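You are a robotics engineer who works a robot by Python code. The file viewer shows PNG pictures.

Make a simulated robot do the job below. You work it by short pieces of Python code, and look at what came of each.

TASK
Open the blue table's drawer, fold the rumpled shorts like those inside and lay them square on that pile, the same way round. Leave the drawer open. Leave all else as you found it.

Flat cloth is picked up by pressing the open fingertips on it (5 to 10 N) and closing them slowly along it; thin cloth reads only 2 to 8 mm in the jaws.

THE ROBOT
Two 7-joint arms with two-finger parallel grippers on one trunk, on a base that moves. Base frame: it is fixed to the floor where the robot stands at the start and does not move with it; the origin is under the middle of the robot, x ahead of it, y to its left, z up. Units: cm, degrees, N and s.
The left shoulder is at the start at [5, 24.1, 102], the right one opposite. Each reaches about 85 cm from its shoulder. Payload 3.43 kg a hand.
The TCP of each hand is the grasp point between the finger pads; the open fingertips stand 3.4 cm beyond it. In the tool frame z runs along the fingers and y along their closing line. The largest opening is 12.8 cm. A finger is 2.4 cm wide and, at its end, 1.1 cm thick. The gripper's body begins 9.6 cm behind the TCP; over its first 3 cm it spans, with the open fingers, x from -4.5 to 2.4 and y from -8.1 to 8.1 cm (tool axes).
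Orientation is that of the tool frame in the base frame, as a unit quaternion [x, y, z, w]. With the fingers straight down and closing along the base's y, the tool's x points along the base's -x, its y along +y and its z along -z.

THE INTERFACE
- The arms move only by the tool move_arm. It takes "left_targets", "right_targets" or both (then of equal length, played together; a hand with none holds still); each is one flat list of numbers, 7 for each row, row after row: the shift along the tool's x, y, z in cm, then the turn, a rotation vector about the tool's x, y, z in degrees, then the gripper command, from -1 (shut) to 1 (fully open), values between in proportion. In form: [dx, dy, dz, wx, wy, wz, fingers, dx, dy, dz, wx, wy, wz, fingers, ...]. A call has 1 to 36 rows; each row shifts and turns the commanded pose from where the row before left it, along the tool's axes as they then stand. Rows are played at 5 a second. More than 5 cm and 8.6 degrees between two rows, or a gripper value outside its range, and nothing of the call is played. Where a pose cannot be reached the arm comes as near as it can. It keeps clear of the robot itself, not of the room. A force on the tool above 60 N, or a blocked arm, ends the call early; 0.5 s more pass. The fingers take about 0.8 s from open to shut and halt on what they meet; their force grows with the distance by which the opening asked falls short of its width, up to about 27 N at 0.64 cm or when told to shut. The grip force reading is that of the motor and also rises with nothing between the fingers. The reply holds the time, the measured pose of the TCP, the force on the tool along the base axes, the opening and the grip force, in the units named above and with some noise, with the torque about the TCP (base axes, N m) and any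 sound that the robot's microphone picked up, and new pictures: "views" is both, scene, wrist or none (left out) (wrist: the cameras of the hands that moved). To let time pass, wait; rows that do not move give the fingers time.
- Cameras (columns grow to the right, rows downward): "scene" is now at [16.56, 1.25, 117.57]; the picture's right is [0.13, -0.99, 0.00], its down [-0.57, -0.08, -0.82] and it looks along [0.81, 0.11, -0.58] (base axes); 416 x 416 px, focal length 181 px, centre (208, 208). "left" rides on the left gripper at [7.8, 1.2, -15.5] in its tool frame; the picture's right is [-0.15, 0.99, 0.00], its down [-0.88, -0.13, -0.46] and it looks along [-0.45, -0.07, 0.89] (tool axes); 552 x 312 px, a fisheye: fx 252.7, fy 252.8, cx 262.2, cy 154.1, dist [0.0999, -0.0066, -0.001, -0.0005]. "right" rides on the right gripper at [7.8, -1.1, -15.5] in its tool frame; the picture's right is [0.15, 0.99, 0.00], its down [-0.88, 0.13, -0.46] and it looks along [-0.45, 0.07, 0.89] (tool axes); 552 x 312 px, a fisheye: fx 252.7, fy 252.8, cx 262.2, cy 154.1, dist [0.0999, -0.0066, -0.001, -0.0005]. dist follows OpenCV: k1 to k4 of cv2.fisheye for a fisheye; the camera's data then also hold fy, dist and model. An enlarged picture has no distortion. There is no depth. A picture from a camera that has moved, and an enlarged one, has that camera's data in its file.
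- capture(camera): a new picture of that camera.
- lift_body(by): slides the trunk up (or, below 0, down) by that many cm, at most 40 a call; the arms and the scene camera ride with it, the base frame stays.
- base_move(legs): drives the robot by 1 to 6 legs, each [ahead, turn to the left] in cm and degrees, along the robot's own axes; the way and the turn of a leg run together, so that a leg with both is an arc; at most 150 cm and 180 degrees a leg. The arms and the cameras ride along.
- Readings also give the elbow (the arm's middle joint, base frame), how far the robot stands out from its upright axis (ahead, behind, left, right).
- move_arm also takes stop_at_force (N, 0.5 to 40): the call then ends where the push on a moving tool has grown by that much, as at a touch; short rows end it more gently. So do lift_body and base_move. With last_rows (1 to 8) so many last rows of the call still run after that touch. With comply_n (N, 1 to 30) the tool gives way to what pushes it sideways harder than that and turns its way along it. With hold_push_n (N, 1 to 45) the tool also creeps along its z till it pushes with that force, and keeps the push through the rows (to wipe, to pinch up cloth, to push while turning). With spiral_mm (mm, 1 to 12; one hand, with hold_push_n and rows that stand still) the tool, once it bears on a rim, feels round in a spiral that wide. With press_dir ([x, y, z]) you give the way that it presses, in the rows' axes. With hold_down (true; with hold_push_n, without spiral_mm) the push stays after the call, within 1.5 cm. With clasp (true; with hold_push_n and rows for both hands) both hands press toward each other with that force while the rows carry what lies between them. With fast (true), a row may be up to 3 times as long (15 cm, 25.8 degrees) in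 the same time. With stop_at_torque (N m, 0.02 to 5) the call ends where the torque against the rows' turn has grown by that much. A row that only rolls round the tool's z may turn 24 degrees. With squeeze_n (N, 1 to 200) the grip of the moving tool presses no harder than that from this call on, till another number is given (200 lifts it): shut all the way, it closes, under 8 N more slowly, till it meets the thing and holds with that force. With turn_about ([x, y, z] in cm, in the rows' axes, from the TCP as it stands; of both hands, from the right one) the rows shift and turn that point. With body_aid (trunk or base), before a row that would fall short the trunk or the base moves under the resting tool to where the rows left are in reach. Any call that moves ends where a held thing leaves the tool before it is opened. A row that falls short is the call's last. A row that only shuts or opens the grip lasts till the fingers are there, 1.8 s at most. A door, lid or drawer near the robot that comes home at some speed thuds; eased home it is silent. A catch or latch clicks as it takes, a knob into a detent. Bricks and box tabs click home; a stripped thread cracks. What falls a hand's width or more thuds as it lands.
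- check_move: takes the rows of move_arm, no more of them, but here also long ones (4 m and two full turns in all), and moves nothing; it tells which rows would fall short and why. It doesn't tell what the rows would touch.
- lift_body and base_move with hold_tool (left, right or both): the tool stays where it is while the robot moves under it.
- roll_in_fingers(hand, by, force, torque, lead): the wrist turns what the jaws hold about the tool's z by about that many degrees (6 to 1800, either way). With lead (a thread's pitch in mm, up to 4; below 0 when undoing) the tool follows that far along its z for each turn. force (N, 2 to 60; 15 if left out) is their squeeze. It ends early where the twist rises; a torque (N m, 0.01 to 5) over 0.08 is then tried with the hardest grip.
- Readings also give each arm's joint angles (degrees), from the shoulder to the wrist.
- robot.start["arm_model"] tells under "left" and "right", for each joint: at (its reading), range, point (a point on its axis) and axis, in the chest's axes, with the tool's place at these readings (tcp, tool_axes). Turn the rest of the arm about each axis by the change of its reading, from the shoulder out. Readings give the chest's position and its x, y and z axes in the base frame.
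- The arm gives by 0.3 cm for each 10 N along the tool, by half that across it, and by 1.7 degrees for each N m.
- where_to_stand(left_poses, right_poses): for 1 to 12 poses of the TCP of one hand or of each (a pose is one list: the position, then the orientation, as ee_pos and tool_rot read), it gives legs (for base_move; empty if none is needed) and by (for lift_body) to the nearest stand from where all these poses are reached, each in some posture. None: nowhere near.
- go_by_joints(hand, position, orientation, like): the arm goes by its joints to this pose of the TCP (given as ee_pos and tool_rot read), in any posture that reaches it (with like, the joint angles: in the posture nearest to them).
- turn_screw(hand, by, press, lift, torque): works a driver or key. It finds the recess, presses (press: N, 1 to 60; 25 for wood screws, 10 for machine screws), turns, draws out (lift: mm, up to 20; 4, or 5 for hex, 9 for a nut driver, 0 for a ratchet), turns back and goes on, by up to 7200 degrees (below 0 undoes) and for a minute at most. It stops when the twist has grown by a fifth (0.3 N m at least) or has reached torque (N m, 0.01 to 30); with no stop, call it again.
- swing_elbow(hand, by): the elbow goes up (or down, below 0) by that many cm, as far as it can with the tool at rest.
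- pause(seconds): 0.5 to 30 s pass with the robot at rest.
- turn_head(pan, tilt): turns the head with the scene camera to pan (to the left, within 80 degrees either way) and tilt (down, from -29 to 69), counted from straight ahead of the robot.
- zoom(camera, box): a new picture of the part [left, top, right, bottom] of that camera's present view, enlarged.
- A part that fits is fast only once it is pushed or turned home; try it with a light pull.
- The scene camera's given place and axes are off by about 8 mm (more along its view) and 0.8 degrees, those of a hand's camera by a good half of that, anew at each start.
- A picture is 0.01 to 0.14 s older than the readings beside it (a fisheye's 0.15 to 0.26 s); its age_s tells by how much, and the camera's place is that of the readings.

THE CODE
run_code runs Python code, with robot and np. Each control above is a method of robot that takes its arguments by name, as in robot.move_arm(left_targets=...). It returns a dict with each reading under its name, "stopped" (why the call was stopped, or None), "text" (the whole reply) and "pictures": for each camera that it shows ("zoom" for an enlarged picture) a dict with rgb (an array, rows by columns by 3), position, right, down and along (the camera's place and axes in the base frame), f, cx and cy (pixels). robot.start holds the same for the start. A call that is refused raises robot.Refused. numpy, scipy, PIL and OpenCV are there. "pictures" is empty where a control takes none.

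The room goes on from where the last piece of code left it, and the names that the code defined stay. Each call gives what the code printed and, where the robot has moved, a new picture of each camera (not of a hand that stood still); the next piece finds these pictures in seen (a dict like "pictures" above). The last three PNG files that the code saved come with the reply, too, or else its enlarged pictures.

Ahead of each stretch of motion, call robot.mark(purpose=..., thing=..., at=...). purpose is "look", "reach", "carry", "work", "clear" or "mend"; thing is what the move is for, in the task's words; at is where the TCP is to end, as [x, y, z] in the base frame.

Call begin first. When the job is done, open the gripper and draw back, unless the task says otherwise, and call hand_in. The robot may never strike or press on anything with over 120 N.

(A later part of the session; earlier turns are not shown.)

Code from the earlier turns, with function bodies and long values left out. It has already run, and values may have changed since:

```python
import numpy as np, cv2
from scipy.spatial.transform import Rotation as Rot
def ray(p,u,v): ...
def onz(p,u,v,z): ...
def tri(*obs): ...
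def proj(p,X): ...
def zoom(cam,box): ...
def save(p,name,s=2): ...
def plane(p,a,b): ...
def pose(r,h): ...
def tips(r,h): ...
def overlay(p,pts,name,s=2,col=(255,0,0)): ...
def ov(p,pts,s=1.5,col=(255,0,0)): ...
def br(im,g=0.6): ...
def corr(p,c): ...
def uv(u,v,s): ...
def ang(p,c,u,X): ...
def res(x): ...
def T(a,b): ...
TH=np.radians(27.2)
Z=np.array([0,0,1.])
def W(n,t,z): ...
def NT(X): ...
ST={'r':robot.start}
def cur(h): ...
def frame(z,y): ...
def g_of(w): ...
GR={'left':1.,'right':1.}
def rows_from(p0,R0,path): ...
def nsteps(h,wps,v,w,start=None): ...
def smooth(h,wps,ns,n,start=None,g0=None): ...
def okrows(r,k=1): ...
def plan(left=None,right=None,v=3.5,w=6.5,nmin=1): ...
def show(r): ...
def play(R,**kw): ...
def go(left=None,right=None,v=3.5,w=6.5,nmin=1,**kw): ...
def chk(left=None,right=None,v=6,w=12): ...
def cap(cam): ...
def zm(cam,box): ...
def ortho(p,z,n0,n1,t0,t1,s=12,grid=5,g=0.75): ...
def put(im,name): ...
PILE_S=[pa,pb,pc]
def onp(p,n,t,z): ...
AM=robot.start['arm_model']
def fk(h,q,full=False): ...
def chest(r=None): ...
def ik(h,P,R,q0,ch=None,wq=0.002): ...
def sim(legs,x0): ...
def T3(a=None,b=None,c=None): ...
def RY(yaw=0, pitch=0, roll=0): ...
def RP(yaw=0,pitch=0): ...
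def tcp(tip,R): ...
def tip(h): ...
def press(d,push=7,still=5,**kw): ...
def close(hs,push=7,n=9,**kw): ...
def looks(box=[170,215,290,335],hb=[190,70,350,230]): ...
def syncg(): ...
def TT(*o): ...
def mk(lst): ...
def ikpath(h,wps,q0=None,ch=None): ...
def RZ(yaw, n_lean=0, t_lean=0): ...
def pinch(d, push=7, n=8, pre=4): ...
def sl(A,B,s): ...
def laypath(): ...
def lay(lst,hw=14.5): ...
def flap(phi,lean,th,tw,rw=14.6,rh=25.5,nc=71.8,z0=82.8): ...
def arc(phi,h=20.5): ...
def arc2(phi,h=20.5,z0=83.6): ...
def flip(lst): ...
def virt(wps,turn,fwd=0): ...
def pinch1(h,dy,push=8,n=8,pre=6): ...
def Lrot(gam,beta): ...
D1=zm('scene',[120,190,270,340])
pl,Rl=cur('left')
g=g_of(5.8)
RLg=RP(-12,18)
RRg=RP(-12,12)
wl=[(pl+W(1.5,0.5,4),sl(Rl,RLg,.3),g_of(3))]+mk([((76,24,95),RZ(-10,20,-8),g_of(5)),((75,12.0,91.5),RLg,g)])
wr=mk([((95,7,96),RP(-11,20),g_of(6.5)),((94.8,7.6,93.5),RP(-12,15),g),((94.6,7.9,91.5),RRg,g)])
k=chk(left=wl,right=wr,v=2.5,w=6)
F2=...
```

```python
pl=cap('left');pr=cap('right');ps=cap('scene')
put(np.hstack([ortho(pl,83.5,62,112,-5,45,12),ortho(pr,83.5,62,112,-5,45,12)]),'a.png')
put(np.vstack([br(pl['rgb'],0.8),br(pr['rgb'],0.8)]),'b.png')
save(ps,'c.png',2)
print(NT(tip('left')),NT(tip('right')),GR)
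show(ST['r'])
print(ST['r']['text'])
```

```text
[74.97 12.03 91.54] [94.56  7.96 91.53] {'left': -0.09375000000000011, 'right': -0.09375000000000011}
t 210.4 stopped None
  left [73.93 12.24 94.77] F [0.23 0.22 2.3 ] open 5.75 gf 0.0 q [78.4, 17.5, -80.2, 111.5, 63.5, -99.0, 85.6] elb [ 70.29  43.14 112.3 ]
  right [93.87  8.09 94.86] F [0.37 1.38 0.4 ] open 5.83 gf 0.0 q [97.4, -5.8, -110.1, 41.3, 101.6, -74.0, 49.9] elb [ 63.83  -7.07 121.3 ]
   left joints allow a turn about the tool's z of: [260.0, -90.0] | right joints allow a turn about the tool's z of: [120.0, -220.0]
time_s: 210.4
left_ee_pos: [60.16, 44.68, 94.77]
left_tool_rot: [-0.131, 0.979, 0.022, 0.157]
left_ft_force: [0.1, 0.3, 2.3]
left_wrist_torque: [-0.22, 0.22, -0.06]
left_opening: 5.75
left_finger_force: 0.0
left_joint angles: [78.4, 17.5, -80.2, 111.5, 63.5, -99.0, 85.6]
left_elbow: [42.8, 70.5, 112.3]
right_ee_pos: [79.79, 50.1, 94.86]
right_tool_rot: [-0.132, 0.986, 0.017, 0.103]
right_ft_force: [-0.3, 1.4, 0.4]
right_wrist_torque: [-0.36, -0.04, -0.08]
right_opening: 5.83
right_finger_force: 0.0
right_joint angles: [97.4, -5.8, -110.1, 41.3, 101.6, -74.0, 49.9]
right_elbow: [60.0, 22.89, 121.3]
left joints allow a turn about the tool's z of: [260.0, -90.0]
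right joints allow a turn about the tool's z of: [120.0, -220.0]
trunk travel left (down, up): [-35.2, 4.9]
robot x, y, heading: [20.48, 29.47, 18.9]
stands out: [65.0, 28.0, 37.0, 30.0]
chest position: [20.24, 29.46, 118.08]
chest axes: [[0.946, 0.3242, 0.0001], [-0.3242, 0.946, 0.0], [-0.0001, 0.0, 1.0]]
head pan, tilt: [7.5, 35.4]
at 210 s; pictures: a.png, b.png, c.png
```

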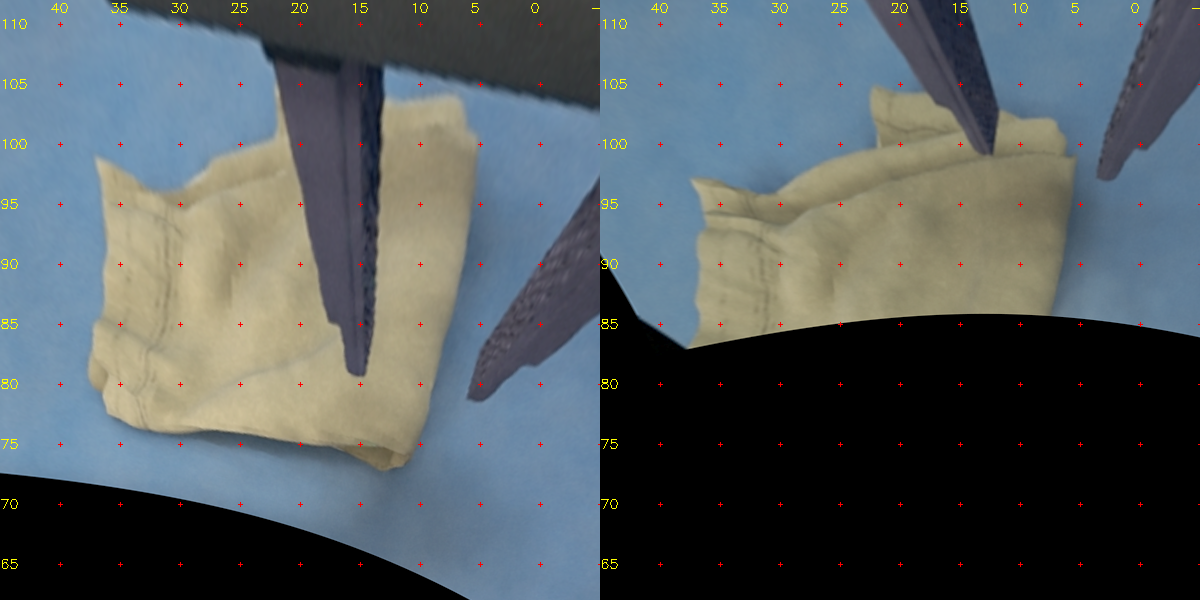

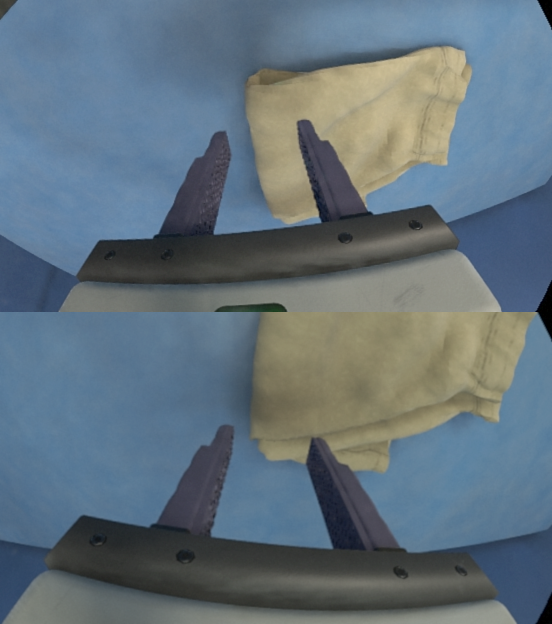

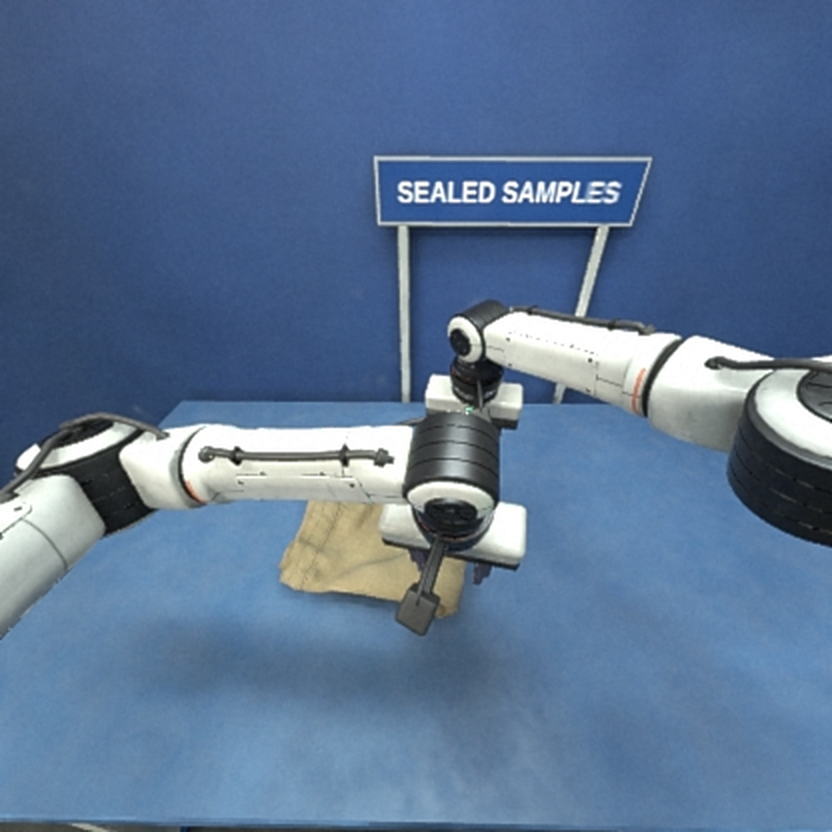

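```python
def vch(n,t,hd,z):
    c=W(n,t,z);return c,Rot.from_rotvec(Z*np.radians(hd+27.2)).as_matrix()
print(chest(),np.degrees(TH) if abs(TH)<3 else TH)
Lg=mk([((76.5,11.7,82),RLg,-1),((77,16,95),RLg,-1),((73,18,113),RP(-12,22),-1)])
Rg=mk([((95,7.8,82),RRg,-1),((95.5,12.1,95),RRg,-1),((91.4,14.1,113),RP(-12,30),-1)])
qL=ikpath('left',Lg);qR=ikpath('right',Rg)
for stand in [(25,1,-72,118),(20,0,-65,118),(12,-3,-55,118)]:
    print(stand)
    ch=vch(*stand)
    Ld=mk([((48,-37.5,100),RZ(-90,0,-18),-1),((38,-37.5,82),RZ(-90,8,-15),-1),((26.3,-37.5,70),RZ(-90,14,-15),-1)])
    Rd=mk([((48,-56.5,100),RZ(-90,0,-22),-1),((38,-56.5,82),RZ(-90,8,-15),-1),((26.3,-56.5,70),RZ(-90,14,-15),-1)])
    ikpath('left',Ld,qL,ch);ikpath('right',Rd,qR,ch)
print(AM['left']['range'],AM['right']['range'])
```

```text
(array([ 20.24,  29.46, 118.08]), array([[ 0.95, -0.32, -0.  ],
       [ 0.32,  0.95,  0.  ],
       [ 0.  ,  0.  ,  1.  ]])) 27.2
left [75. 12. 85.] [ 70.  18. -88. 105.  53. -88.  83.] err 0.00 elb [ 69.  43. 108.] wr [ 68.  13. 108.]
left [76. 16. 98.] [  82.   25.  -76.  114.   69. -100.   81.] err 0.00 elb [ 70.  47. 114.] wr [ 69.  18. 121.]
left [ 72.  18. 116.] [ 101.   23.  -61.  114.   91. -115.   85.] err 0.00 elb [ 70.  46. 125.] wr [ 63.  20. 138.]
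right [94.  8. 85.] [  87.  -10. -113.   32.   99.  -67.   47.] err 0.00 elb [ 64.  -5. 115.] wr [ 90.   9. 108.]
right [95. 12. 98.] [  97.  -20. -108.   18.  103.  -81.   41.] err 0.00 elb [ 63.   0. 121.] wr [ 90.  13. 121.]
right [ 90.  14. 116.] [ 122.   -5. -104.   61.   98.  -81.   68.] err 0.00 elb [ 60.  -7. 134.] wr [ 78.  17. 136.]
(25, 1, -72, 118)
left [ 48. -36. 103.] [  85.   36.  -69.  120.   79. -100.   63.] err 0.00 elb [ 73. -16. 117.] wr [ 48. -29. 126.]
left [ 38. -37.  85.] [ 71.  13. -91. 109.  54. -95.  77.] err 0.00 elb [ 63. -22. 108.] wr [ 34. -31. 108.]
left [ 25. -37.  73.] [  58.  -14. -103.   75.   44.  -90.   80.] err 0.00 elb [ 48. -23. 102.] wr [ 20. -31.  95.]
right [ 48. -55. 103.] [ 108.  -11. -110.   49.   97.  -79.   77.] err 0.00 elb [ 20. -36. 127.] wr [ 48. -46. 125.]
right [ 38. -56.  85.] [  95.   14. -118.   77.   86.  -56.   86.] err 0.00 elb [  8. -42. 120.] wr [ 34. -50. 108.]
right [ 25. -56.  73.] [  84.   32. -124.   86.   68.  -36.   88.] err 0.00 elb [ -2. -41. 114.] wr [ 20. -50.  95.]
(20, 0, -65, 118)
left [ 48. -36. 103.] [ 85.  36. -69. 116.  79. -97.  51.] err 0.00 elb [ 70. -11. 116.] wr [ 48. -29. 126.]
left [ 38. -37.  85.] [ 70.  15. -90. 109.  54. -93.  68.] err 0.00 elb [ 62. -18. 108.] wr [ 34. -31. 108.]
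left [ 25. -37.  73.] [  58.  -11. -103.   81.   41.  -89.   75.] err 0.00 elb [ 47. -20. 102.] wr [ 20. -31.  95.]
right [ 48. -55. 103.] [ 107.  -10. -111.   46.   97.  -81.   79.] err 0.00 elb [ 19. -38. 126.] wr [ 48. -46. 125.]
right [ 38. -56.  85.] [  96.   15. -118.   79.   84.  -57.   93.] err 0.00 elb [  7. -45. 120.] wr [ 34. -50. 108.]
right [ 25. -56.  73.] [  83.   35. -124.   90.   61.  -39.  100.] err 0.00 elb [ -3. -45. 114.] wr [ 20. -50.  95.]
(12, -3, -55, 118)
left [ 48. -36. 103.] [ 84.  36. -69. 108.  80. -94.  34.] err 0.00 elb [ 63.  -5. 116.] wr [ 48. -29. 126.]
left [ 38. -37.  85.] [ 69.  19. -87. 109.  53. -90.  54.] err 0.00 elb [ 57. -11. 107.] wr [ 34. -31. 108.]
left [ 25. -37.  73.] [  56.   -4. -102.   90.   36.  -89.   66.] err 0.00 elb [ 46. -16. 100.] wr [ 20. -31.  95.]
right [ 48. -55. 103.] [ 105.  -12. -111.   37.   97.  -85.   82.] err 0.00 elb [ 19. -40. 125.] wr [ 48. -46. 125.]
right [ 38. -56.  85.] [  95.   16. -118.   79.   83.  -60.  103.] err 0.00 elb [  7. -50. 120.] wr [ 34. -50. 108.]
right [ 25. -56.  73.] [  83.   36. -123.   95.   54.  -44.  116.] err 0.00 elb [ -4. -52. 114.] wr [ 20. -50.  95.]
[[-66.0, 170.0], [-23.0, 147.0], [-147.0, 147.0], [2.0, 144.0], [-164.0, 164.0], [-115.0, 115.0], [-172.0, 172.0]] [[-66.0, 170.0], [-23.0, 147.0], [-147.0, 147.0], [2.0, 144.0], [-164.0, 164.0], [-115.0, 115.0], [-172.0, 172.0]]
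at 210 s; pictures: none, as the robot has not moved
```

```python
robot.mark(purpose='reach',thing='folded shorts',at=[float(a) for a in tcp(W(76.5,11.8,82.3),RLg)])
g=g_of(6.1)
Lw=mk([((75.9,11.9,84.0),RLg,g)]);Rw=mk([((94.6,7.9,84.0),RRg,g)])
r=chk(left=Lw,right=Rw)
if 'every row' in r['text']:
    go(left=Lw,right=Rw,v=2.0)
    press({'left':1.2,'right':1.2},push=8,still=5)
    pl=cap('left');pr=cap('right')
    put(np.vstack([br(pl['rgb'],0.8),br(pr['rgb'],0.8)]),'b.png')
    a2=zm('left',[150,40,390,240]);a3=zm('right',[150,40,390,240])
    put(np.hstack([br(a2['rgb'],.75),br(a3['rgb'],.7)]),'a.png')
```

```text
3 every row is in reach
t 211.8 stopped None
  left [74.91 12.13 87.24] F [ 1.47 -0.2   3.3 ] open 6.05 gf 0.1 q [71.5, 18.1, -86.4, 107.5, 54.4, -91.4, 84.0] elb [ 69.31  43.64 108.6 ]
  right [93.92  7.98 87.27] F [-0.12  1.07  1.3 ] open 6.12 gf 0.0 q [89.8, -8.2, -114.3, 36.9, 100.3, -67.6, 49.2] elb [ 63.89  -5.85 117.2 ]
   left joints allow a turn about the tool's z of: [270.0, -120.0] | right joints allow a turn about the tool's z of: [120.0, -220.0]
t 213.8 stopped None
  left [75.22 11.96 86.32] F [ 0.04 -0.58  6.9 ] open 6.05 gf 0.1 q [70.7, 17.7, -87.1, 106.1, 53.3, -90.3, 83.4] elb [ 69.13  43.51 108.2 ]
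  right [94.17  7.94 86.31] F [-2.23  0.7   6.1 ] open 6.12 gf 0.1 q [88.0, -9.2, -113.9, 33.9, 99.9, -67.0, 47.5] elb [ 63.85  -5.27 116.2 ]
   left joints allow a turn about the tool's z of: [270.0, -140.0] | right joints allow a turn about the tool's z of: [120.0, -220.0]
  tip left [76.26 11.76 83.09]
  tip right [94.87  7.81 82.98]
at 214 s; pictures: scene, right, left, b.png, a.png
```

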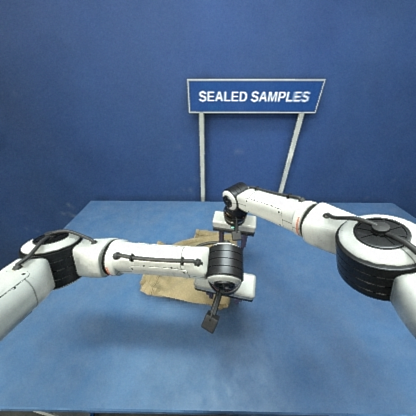

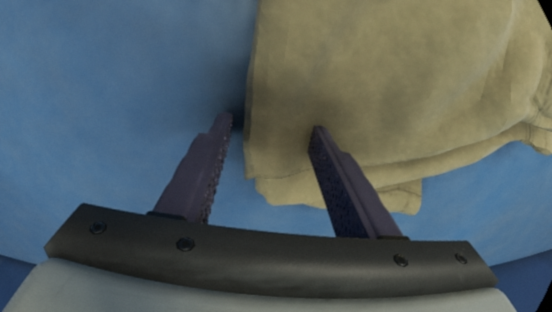

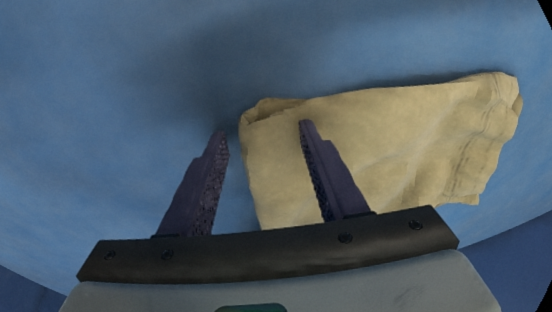

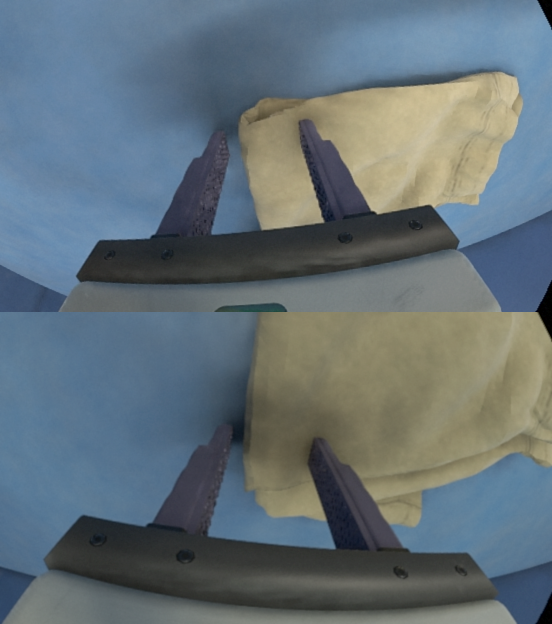

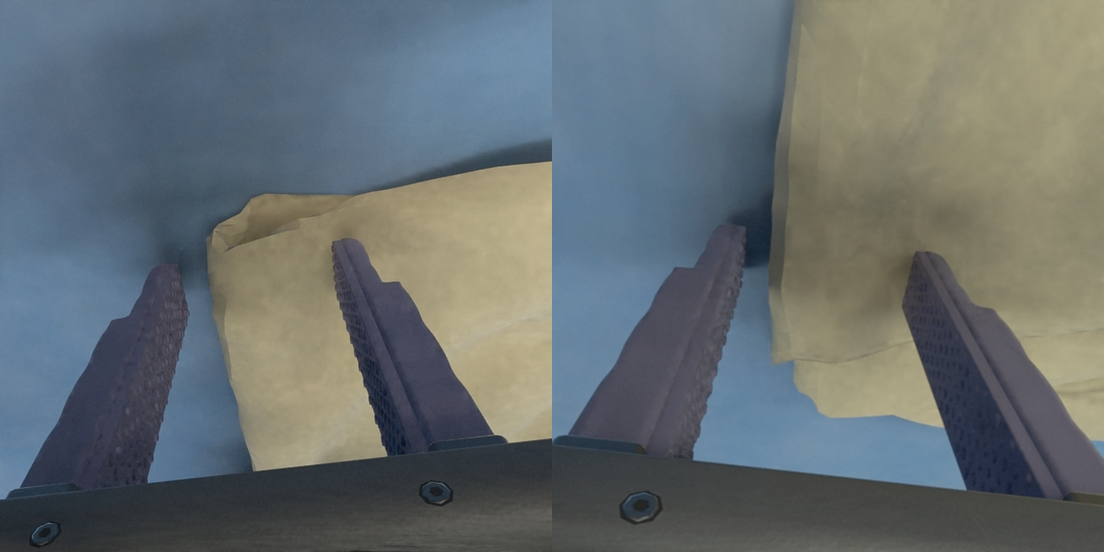

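```python
robot.mark(purpose='reach',thing='folded shorts',at=[float(a) for a in tcp(W(76.7,14.2,83.0),RLg)])
def tiltrows(h,ang,n):
    p=np.array([0,3.4,3.4]);Q=Rot.from_rotvec([np.radians(-ang/n),0,0]);s=p-Q.apply(p)
    return [float(a) for a in list(s)+[-ang/n,0,0,GR[h]]]*n
n=9;R={}
for h in('left','right'):
    R[h+'_targets']=tiltrows(h,5.5,3)+[0,0,0,0,0,0,GR[h]]*2+sum([[0,2.3/n,0,0,0,0,float(g)] for g in np.linspace(GR[h],-1,n+1)[1:]],[])+[0,0,0,0,0,0,-1]*2
r=play(R,hold_push_n=8)
print(NT(tip('left')),NT(tip('right')))
a2=zm('left',[150,40,390,240]);a3=zm('right',[150,40,390,240])
put(np.hstack([br(a2['rgb'],.75),br(a3['rgb'],.7)]),'a.png')
```

```text
t 217.3 stopped None
  left [75.71 13.79 86.36] F [ 3.   -3.34  9.3 ] open 1.05 gf 25.9 q [71.5, 17.4, -88.0, 105.5, 53.4, -94.5, 83.7] elb [ 69.35  43.28 108.6 ]
  right [94.62  9.77 86.39] F [-1.72 -2.26  8.  ] open 1.07 gf 25.1 q [87.2, -8.4, -110.8, 34.5, 99.9, -64.1, 46.3] elb [ 63.85  -5.72 115.9 ]
   left joints allow a turn about the tool's z of: [270.0, -110.0] | right joints allow a turn about the tool's z of: [120.0, -210.0]
[76.82 13.87 83.14] [95.39  9.92 83.08]
at 217 s; pictures: scene, right, left, a.png
```

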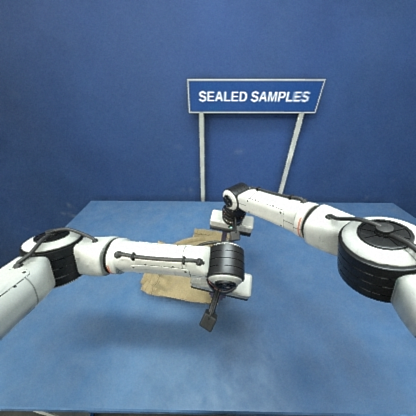

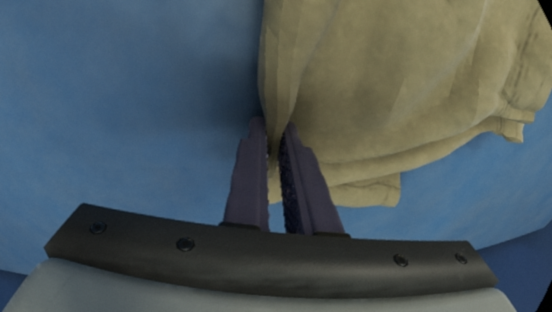

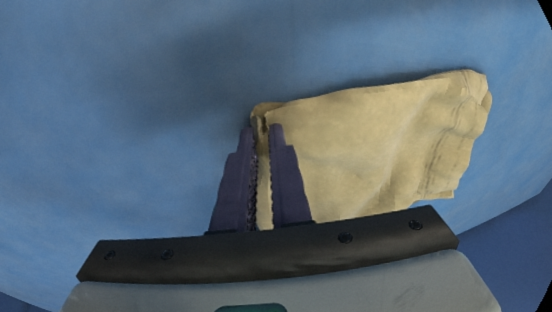

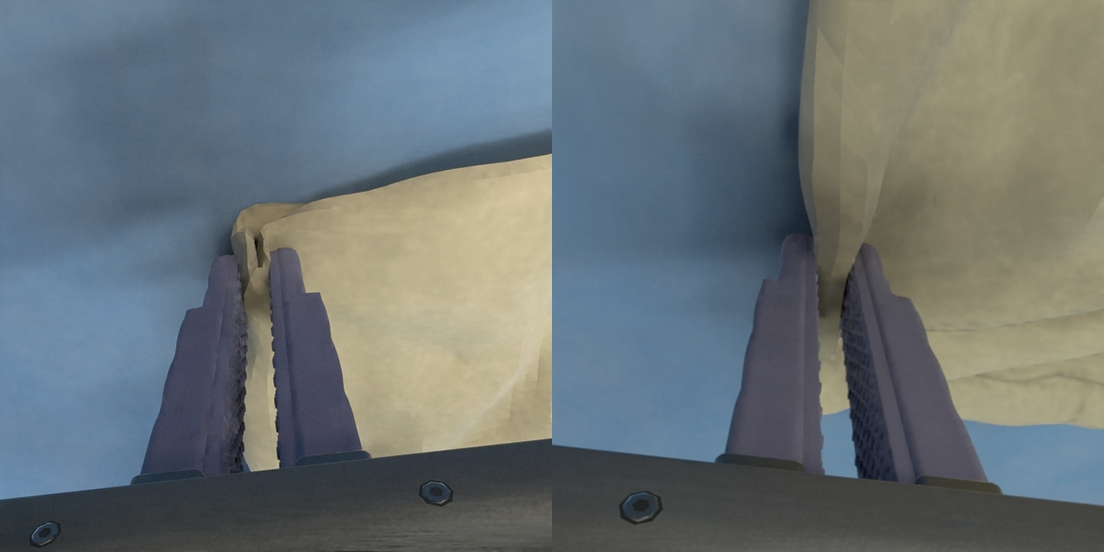

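```python
tl0=NT(tip('left'));tr0=NT(tip('right'));D=np.array(tr0)-np.array(tl0);D[2]=0;print(D,np.linalg.norm(D))
RLc=cur('left')[1];RRc=cur('right')[1]
RLe=RP(-12,26);RRe=RP(-12,25)
Lp=[(76.8,14.6,88),(76,17,99),(72.5,18.5,112.5)]
S=[0.12,0.5,1]
Lw=mk([(p,sl(RLc,RLe,s),-1) for p,s in zip(Lp,S)])
Rw=mk([(tuple(np.array(p)+D*0.99),sl(RRc,RRe,s),-1) for p,s in zip(Lp,S)])
ikpath('left',Lw);ikpath('right',Rw)
r=chk(left=Lw,right=Rw,v=3)
if 'every row' in r['text']:
    robot.mark(purpose='carry',thing='folded shorts',at=[float(a) for a in Lw[-1][0]])
    go(left=Lw,right=Rw,v=2.2)
    print(NT(tip('left')),NT(tip('right')))
    ps=cap('scene');save(ps,'c.png',2)
```

```text
[18.57 -3.95  0.  ] 18.985861127668226
left [76. 15. 91.] [ 75.  19. -84. 110.  58. -99.  84.] err 0.00 elb [ 70.  44. 111.] wr [ 68.  14. 113.]
left [ 75.  17. 102.] [  85.   24.  -73.  118.   70. -107.   84.] err 0.00 elb [ 70.  47. 116.] wr [ 66.  18. 124.]
left [ 71.  19. 116.] [ 100.   24.  -61.  120.   88. -115.   88.] err 0.00 elb [ 69.  47. 124.] wr [ 61.  21. 137.]
right [94. 11. 91.] [  93.   -7. -110.   41.  100.  -67.   51.] err 0.00 elb [ 64.  -7. 119.] wr [ 88.  10. 114.]
right [ 93.  13. 102.] [ 106.   -8. -108.   48.  100.  -74.   58.] err 0.00 elb [ 63.  -6. 126.] wr [ 86.  14. 125.]
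right [ 89.  15. 116.] [ 121.   -8. -103.   54.  103.  -83.   64.] err 0.00 elb [ 60.  -5. 133.] wr [ 80.  17. 137.]
12 every row is in reach
t 220.6 stopped None
  left [ 71.19  18.98 115.22] F [ 1.83 -0.15 -2.4 ] open 0.95 gf 23.8 q [113.9, 29.1, -75.5, 119.8, 95.5, -101.4, 87.9] elb [ 67.01  49.66 129.8 ]
  right [ 89.58  14.91 115.23] F [-0.88  0.9  -0.7 ] open 0.93 gf 21.4 q [120.6, -8.1, -103.6, 53.5, 103.0, -83.5, 63.5] elb [ 59.96  -5.18 133.1 ]
   left joints allow a turn about the tool's z of: [260.0, -80.0] | right joints allow a turn about the tool's z of: [110.0, -230.0]
[ 72.63  18.69 112.15] [ 90.96  14.62 112.13]
at 221 s; pictures: scene, right, left, c.png
```

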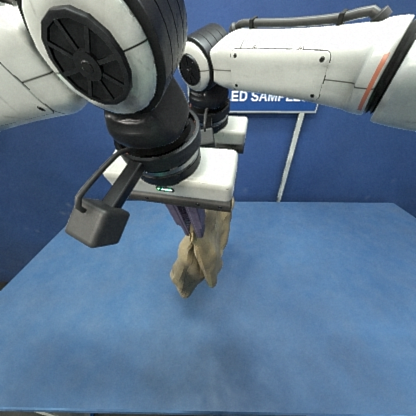

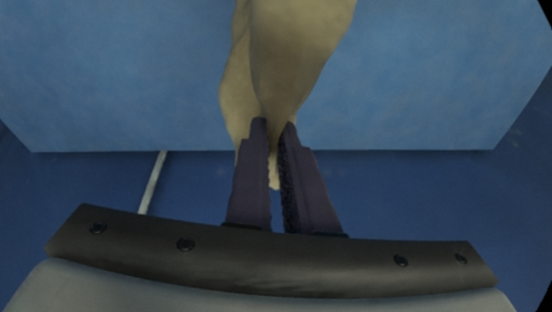

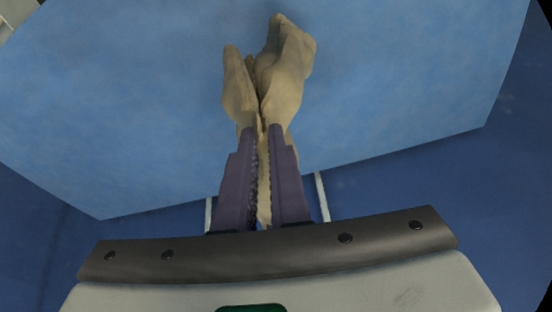

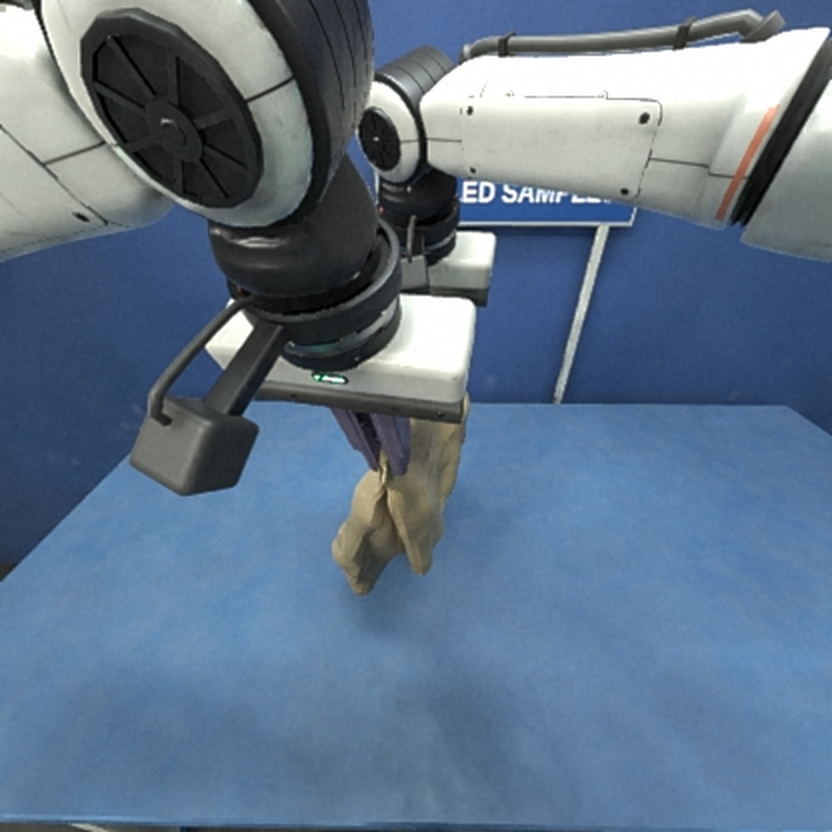

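```python
save(robot.start['pictures']['scene'],'a.png',2)
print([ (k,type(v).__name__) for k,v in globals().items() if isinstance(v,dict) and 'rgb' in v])
a1=zm('scene',[140,190,270,320]);a2=zm('left',[180,0,360,180]);a3=zm('right',[180,0,380,200])
put(np.hstack([cv2.resize(br(a1['rgb'],.8),(552,552)),br(a2['rgb'],.75),br(a3['rgb'],.7)]),'b.png')
put(ortho(PILE_S,68,5,65,-80,-20,12) if isinstance(PILE_S,dict) else br(a1['rgb'],.8),'c.png')
```

```text
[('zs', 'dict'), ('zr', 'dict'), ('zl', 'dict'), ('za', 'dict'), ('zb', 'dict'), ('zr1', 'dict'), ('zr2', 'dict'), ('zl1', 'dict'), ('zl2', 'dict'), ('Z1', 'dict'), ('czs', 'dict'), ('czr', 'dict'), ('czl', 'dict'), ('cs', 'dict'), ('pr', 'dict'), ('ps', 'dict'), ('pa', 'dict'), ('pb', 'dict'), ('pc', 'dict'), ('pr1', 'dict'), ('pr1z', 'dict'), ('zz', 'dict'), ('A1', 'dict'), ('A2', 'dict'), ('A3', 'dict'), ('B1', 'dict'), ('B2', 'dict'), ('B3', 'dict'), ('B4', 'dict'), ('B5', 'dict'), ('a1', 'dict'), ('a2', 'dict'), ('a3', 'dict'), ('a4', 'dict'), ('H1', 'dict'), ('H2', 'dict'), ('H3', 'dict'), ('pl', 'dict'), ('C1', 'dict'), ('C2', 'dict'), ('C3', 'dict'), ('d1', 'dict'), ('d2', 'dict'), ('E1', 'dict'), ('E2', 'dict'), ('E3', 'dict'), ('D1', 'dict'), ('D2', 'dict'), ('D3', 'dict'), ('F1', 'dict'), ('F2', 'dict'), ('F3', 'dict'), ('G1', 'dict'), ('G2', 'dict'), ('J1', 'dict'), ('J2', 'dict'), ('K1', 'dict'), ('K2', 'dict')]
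at 224 s; pictures: a.png, b.png, c.png
```

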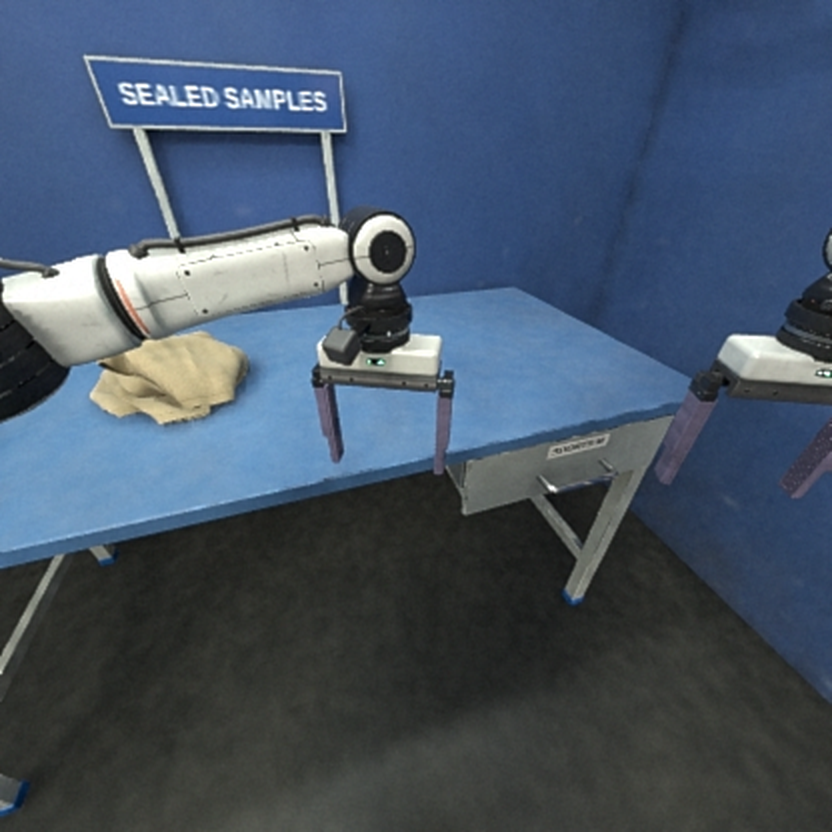

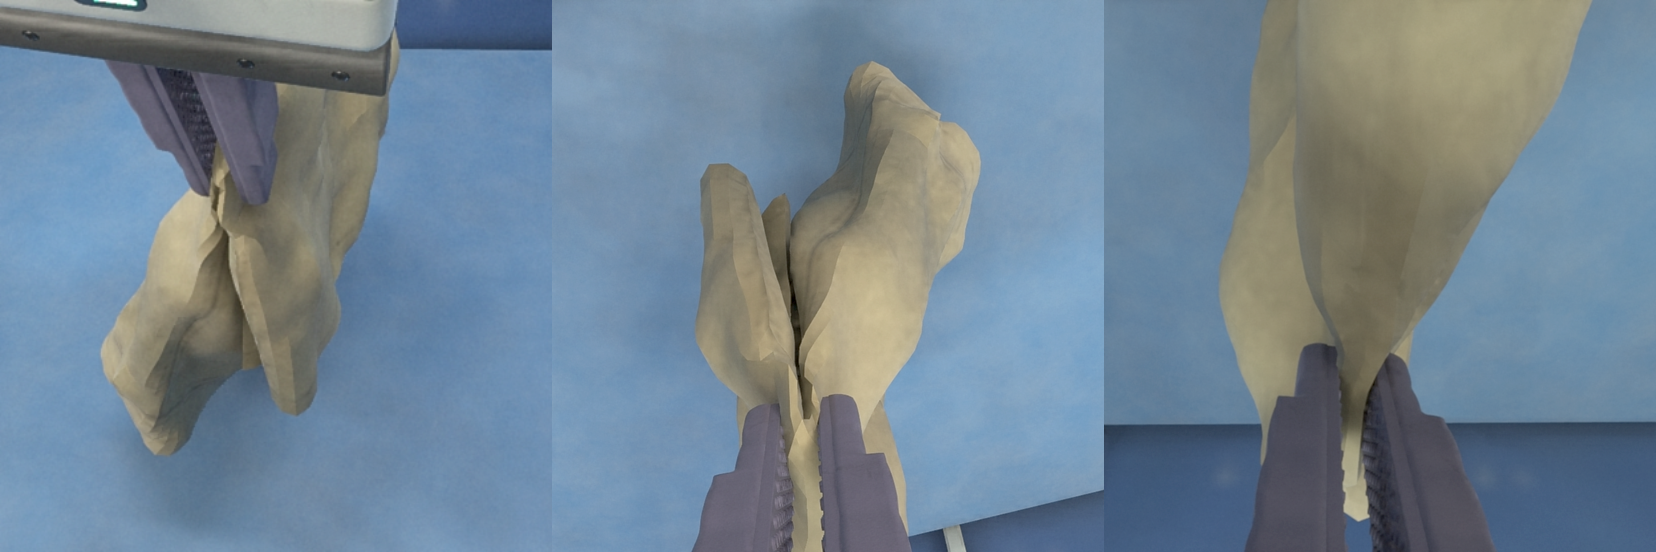

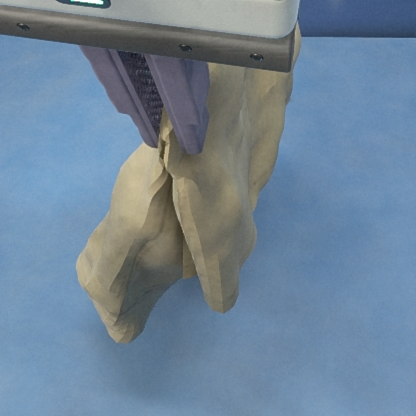

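```python
print(a1['rgb'].shape,a2['rgb'].shape)
sc=552/a1['rgb'].shape[0]
print('waist low',TT((a1,163,455,sc),(a2,872-552,62,1)))
print('hem low',TT((a1,295,413,sc),(a2,718-552,164,1)))
print(ST['r']['robot x, y, heading'] if 'robot x, y, heading' in ST['r'] else [k for k in ST['r']])
x0=np.array([31.7,16.85,-8.3])
hl=np.array(NT(tip('left')))[:2];hr=np.array(NT(tip('right')))[:2]
def rel(p,x): 
    c,s=np.cos(np.radians(x[2])),np.sin(np.radians(x[2]));d=p-x[:2];return np.array([c*d[0]+s*d[1],-s*d[0]+c*d[1]])
def absn(q,x):
    c,s=np.cos(np.radians(x[2])),np.sin(np.radians(x[2]));return x[:2]+np.array([c*q[0]-s*q[1],s*q[0]+c*q[1]])
ql,qr=rel(hl,x0),rel(hr,x0);print(ql,qr)
for legs in ([[-20,-40],[27,-26]],[[-18,-45],[25,-24]],[[-16,-50],[24,-22]],[[-22,-35],[28,-35]]):
    x1=sim(legs[:1],x0);x2=sim(legs,x0);print(legs,x1.round(1),x2.round(1),absn(ql,x2).round(1),absn(qr,x2).round(1))
```

```text
(416, 416, 3) (552, 552, 3)
waist low (array([72.76, 23.87, 89.3 ]), [0.0, 0.0])
hem low (array([71.73, 16.06, 95.53]), [0.0, 0.0])
[20.48, 29.47, 18.9]
[40.23  7.73] [58.96  6.35]
[[-20, -40], [27, -26]] [ 14.4  26.1 -48.3] [ 27.3   2.7 -74.3] [ 45.6 -34. ] [ 49.4 -52.4]
[[-18, -45], [25, -24]] [ 16.6  25.8 -53.3] [ 27.    3.3 -77.3] [ 43.4 -34.3] [ 46.2 -52.8]
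[[-16, -50], [24, -22]] [ 18.7  25.4 -58.3] [ 27.2   3.  -80.3] [ 41.6 -35.3] [ 43.4 -54. ]
[[-22, -35], [28, -35]] [ 12.2  26.3 -43.3] [ 25.6   2.2 -78.3] [ 41.4 -35.6] [ 43.8 -54.2]
at 224 s; pictures: none, as the robot has not moved
```

```python
legs=[[-21,-40],[28,-26]]
x2=sim(legs,x0);pe=absn(ql,x2);print(x2,pe)
robot.mark(purpose='carry',thing='folded shorts',at=[float(a) for a in W(pe[0],pe[1],115.2)])
r=robot.base_move(legs=legs);show(r)
print(r['robot x, y, heading'],NT(tip('left')),NT(tip('right')))
ps=cap('scene');save(ps,'c.png',2)
pl=cap('left');pr=cap('right')
put(np.hstack([ortho(pl,68,10,62,-75,-23,12),ortho(pr,68,10,62,-75,-23,12)]),'a.png')
```

```text
[ 26.91   2.25 -74.3 ] [ 45.25 -34.38]
t 228.4 stopped None
  left [ 45.   -32.49 115.15] F [ 1.58 -2.61  1.2 ] open 0.9 gf 21.5 q [113.6, 29.2, -75.5, 119.9, 95.3, -101.2, 87.5] elb [ 71.25 -15.82 129.7 ]
  right [ 48.98 -50.82 115.23] F [ 1.85  1.19 -0.3 ] open 0.88 gf 19.4 q [120.7, -7.7, -103.5, 54.4, 102.5, -83.2, 64.0] elb [ 18.16 -32.49 133.2 ]
[22.04, 14.7, -46.6] [ 45.34 -33.93 112.08] [ 49.3  -52.21 112.14]
at 229 s; pictures: scene, right, left, c.png, a.png
```

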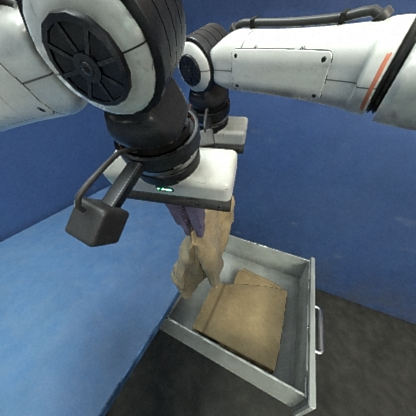

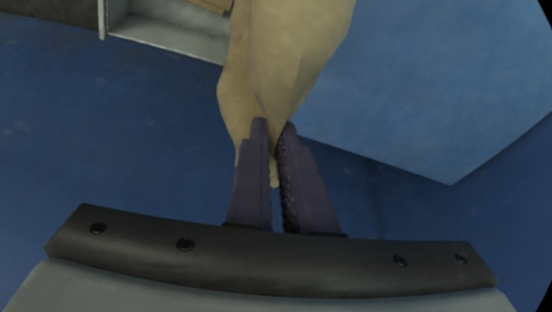

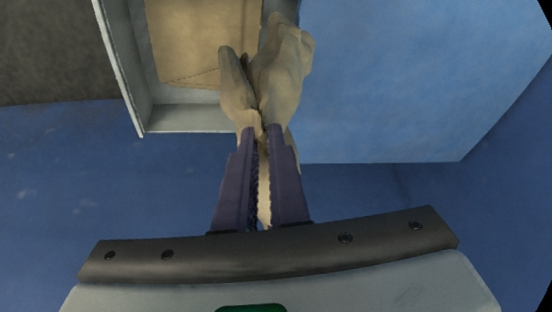

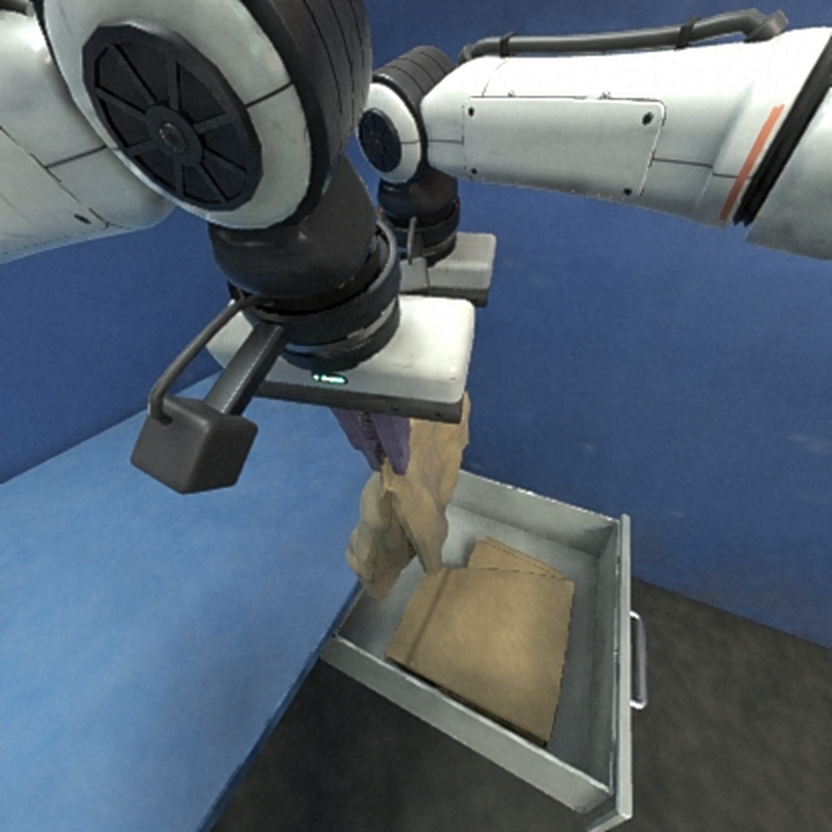

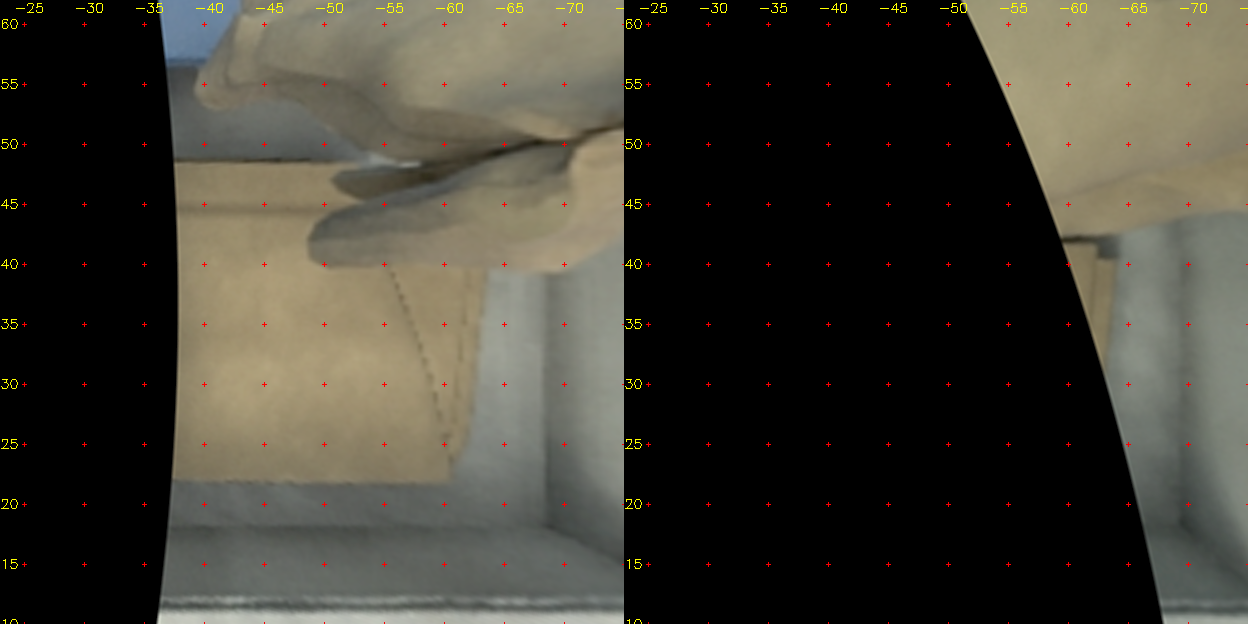

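```python
P0=zm('scene',[155,220,335,400]);PILE0=P0
put(ortho(P0,68,10,62,-75,-23,16),'a.png')
b1=zm('scene',[150,190,270,310]);b2=zm('left',[180,0,360,180]);b3=zm('right',[180,0,380,200])
put(np.hstack([cv2.resize(br(b1['rgb'],.8),(552,552)),br(b2['rgb'],.75),br(b3['rgb'],.7)]),'b.png')
b4=zm('left',[120,0,320,150]);save(br(b4['rgb'],.7),'c.png',1.6)
```

```text
at 234 s; pictures: a.png, b.png, c.png
```

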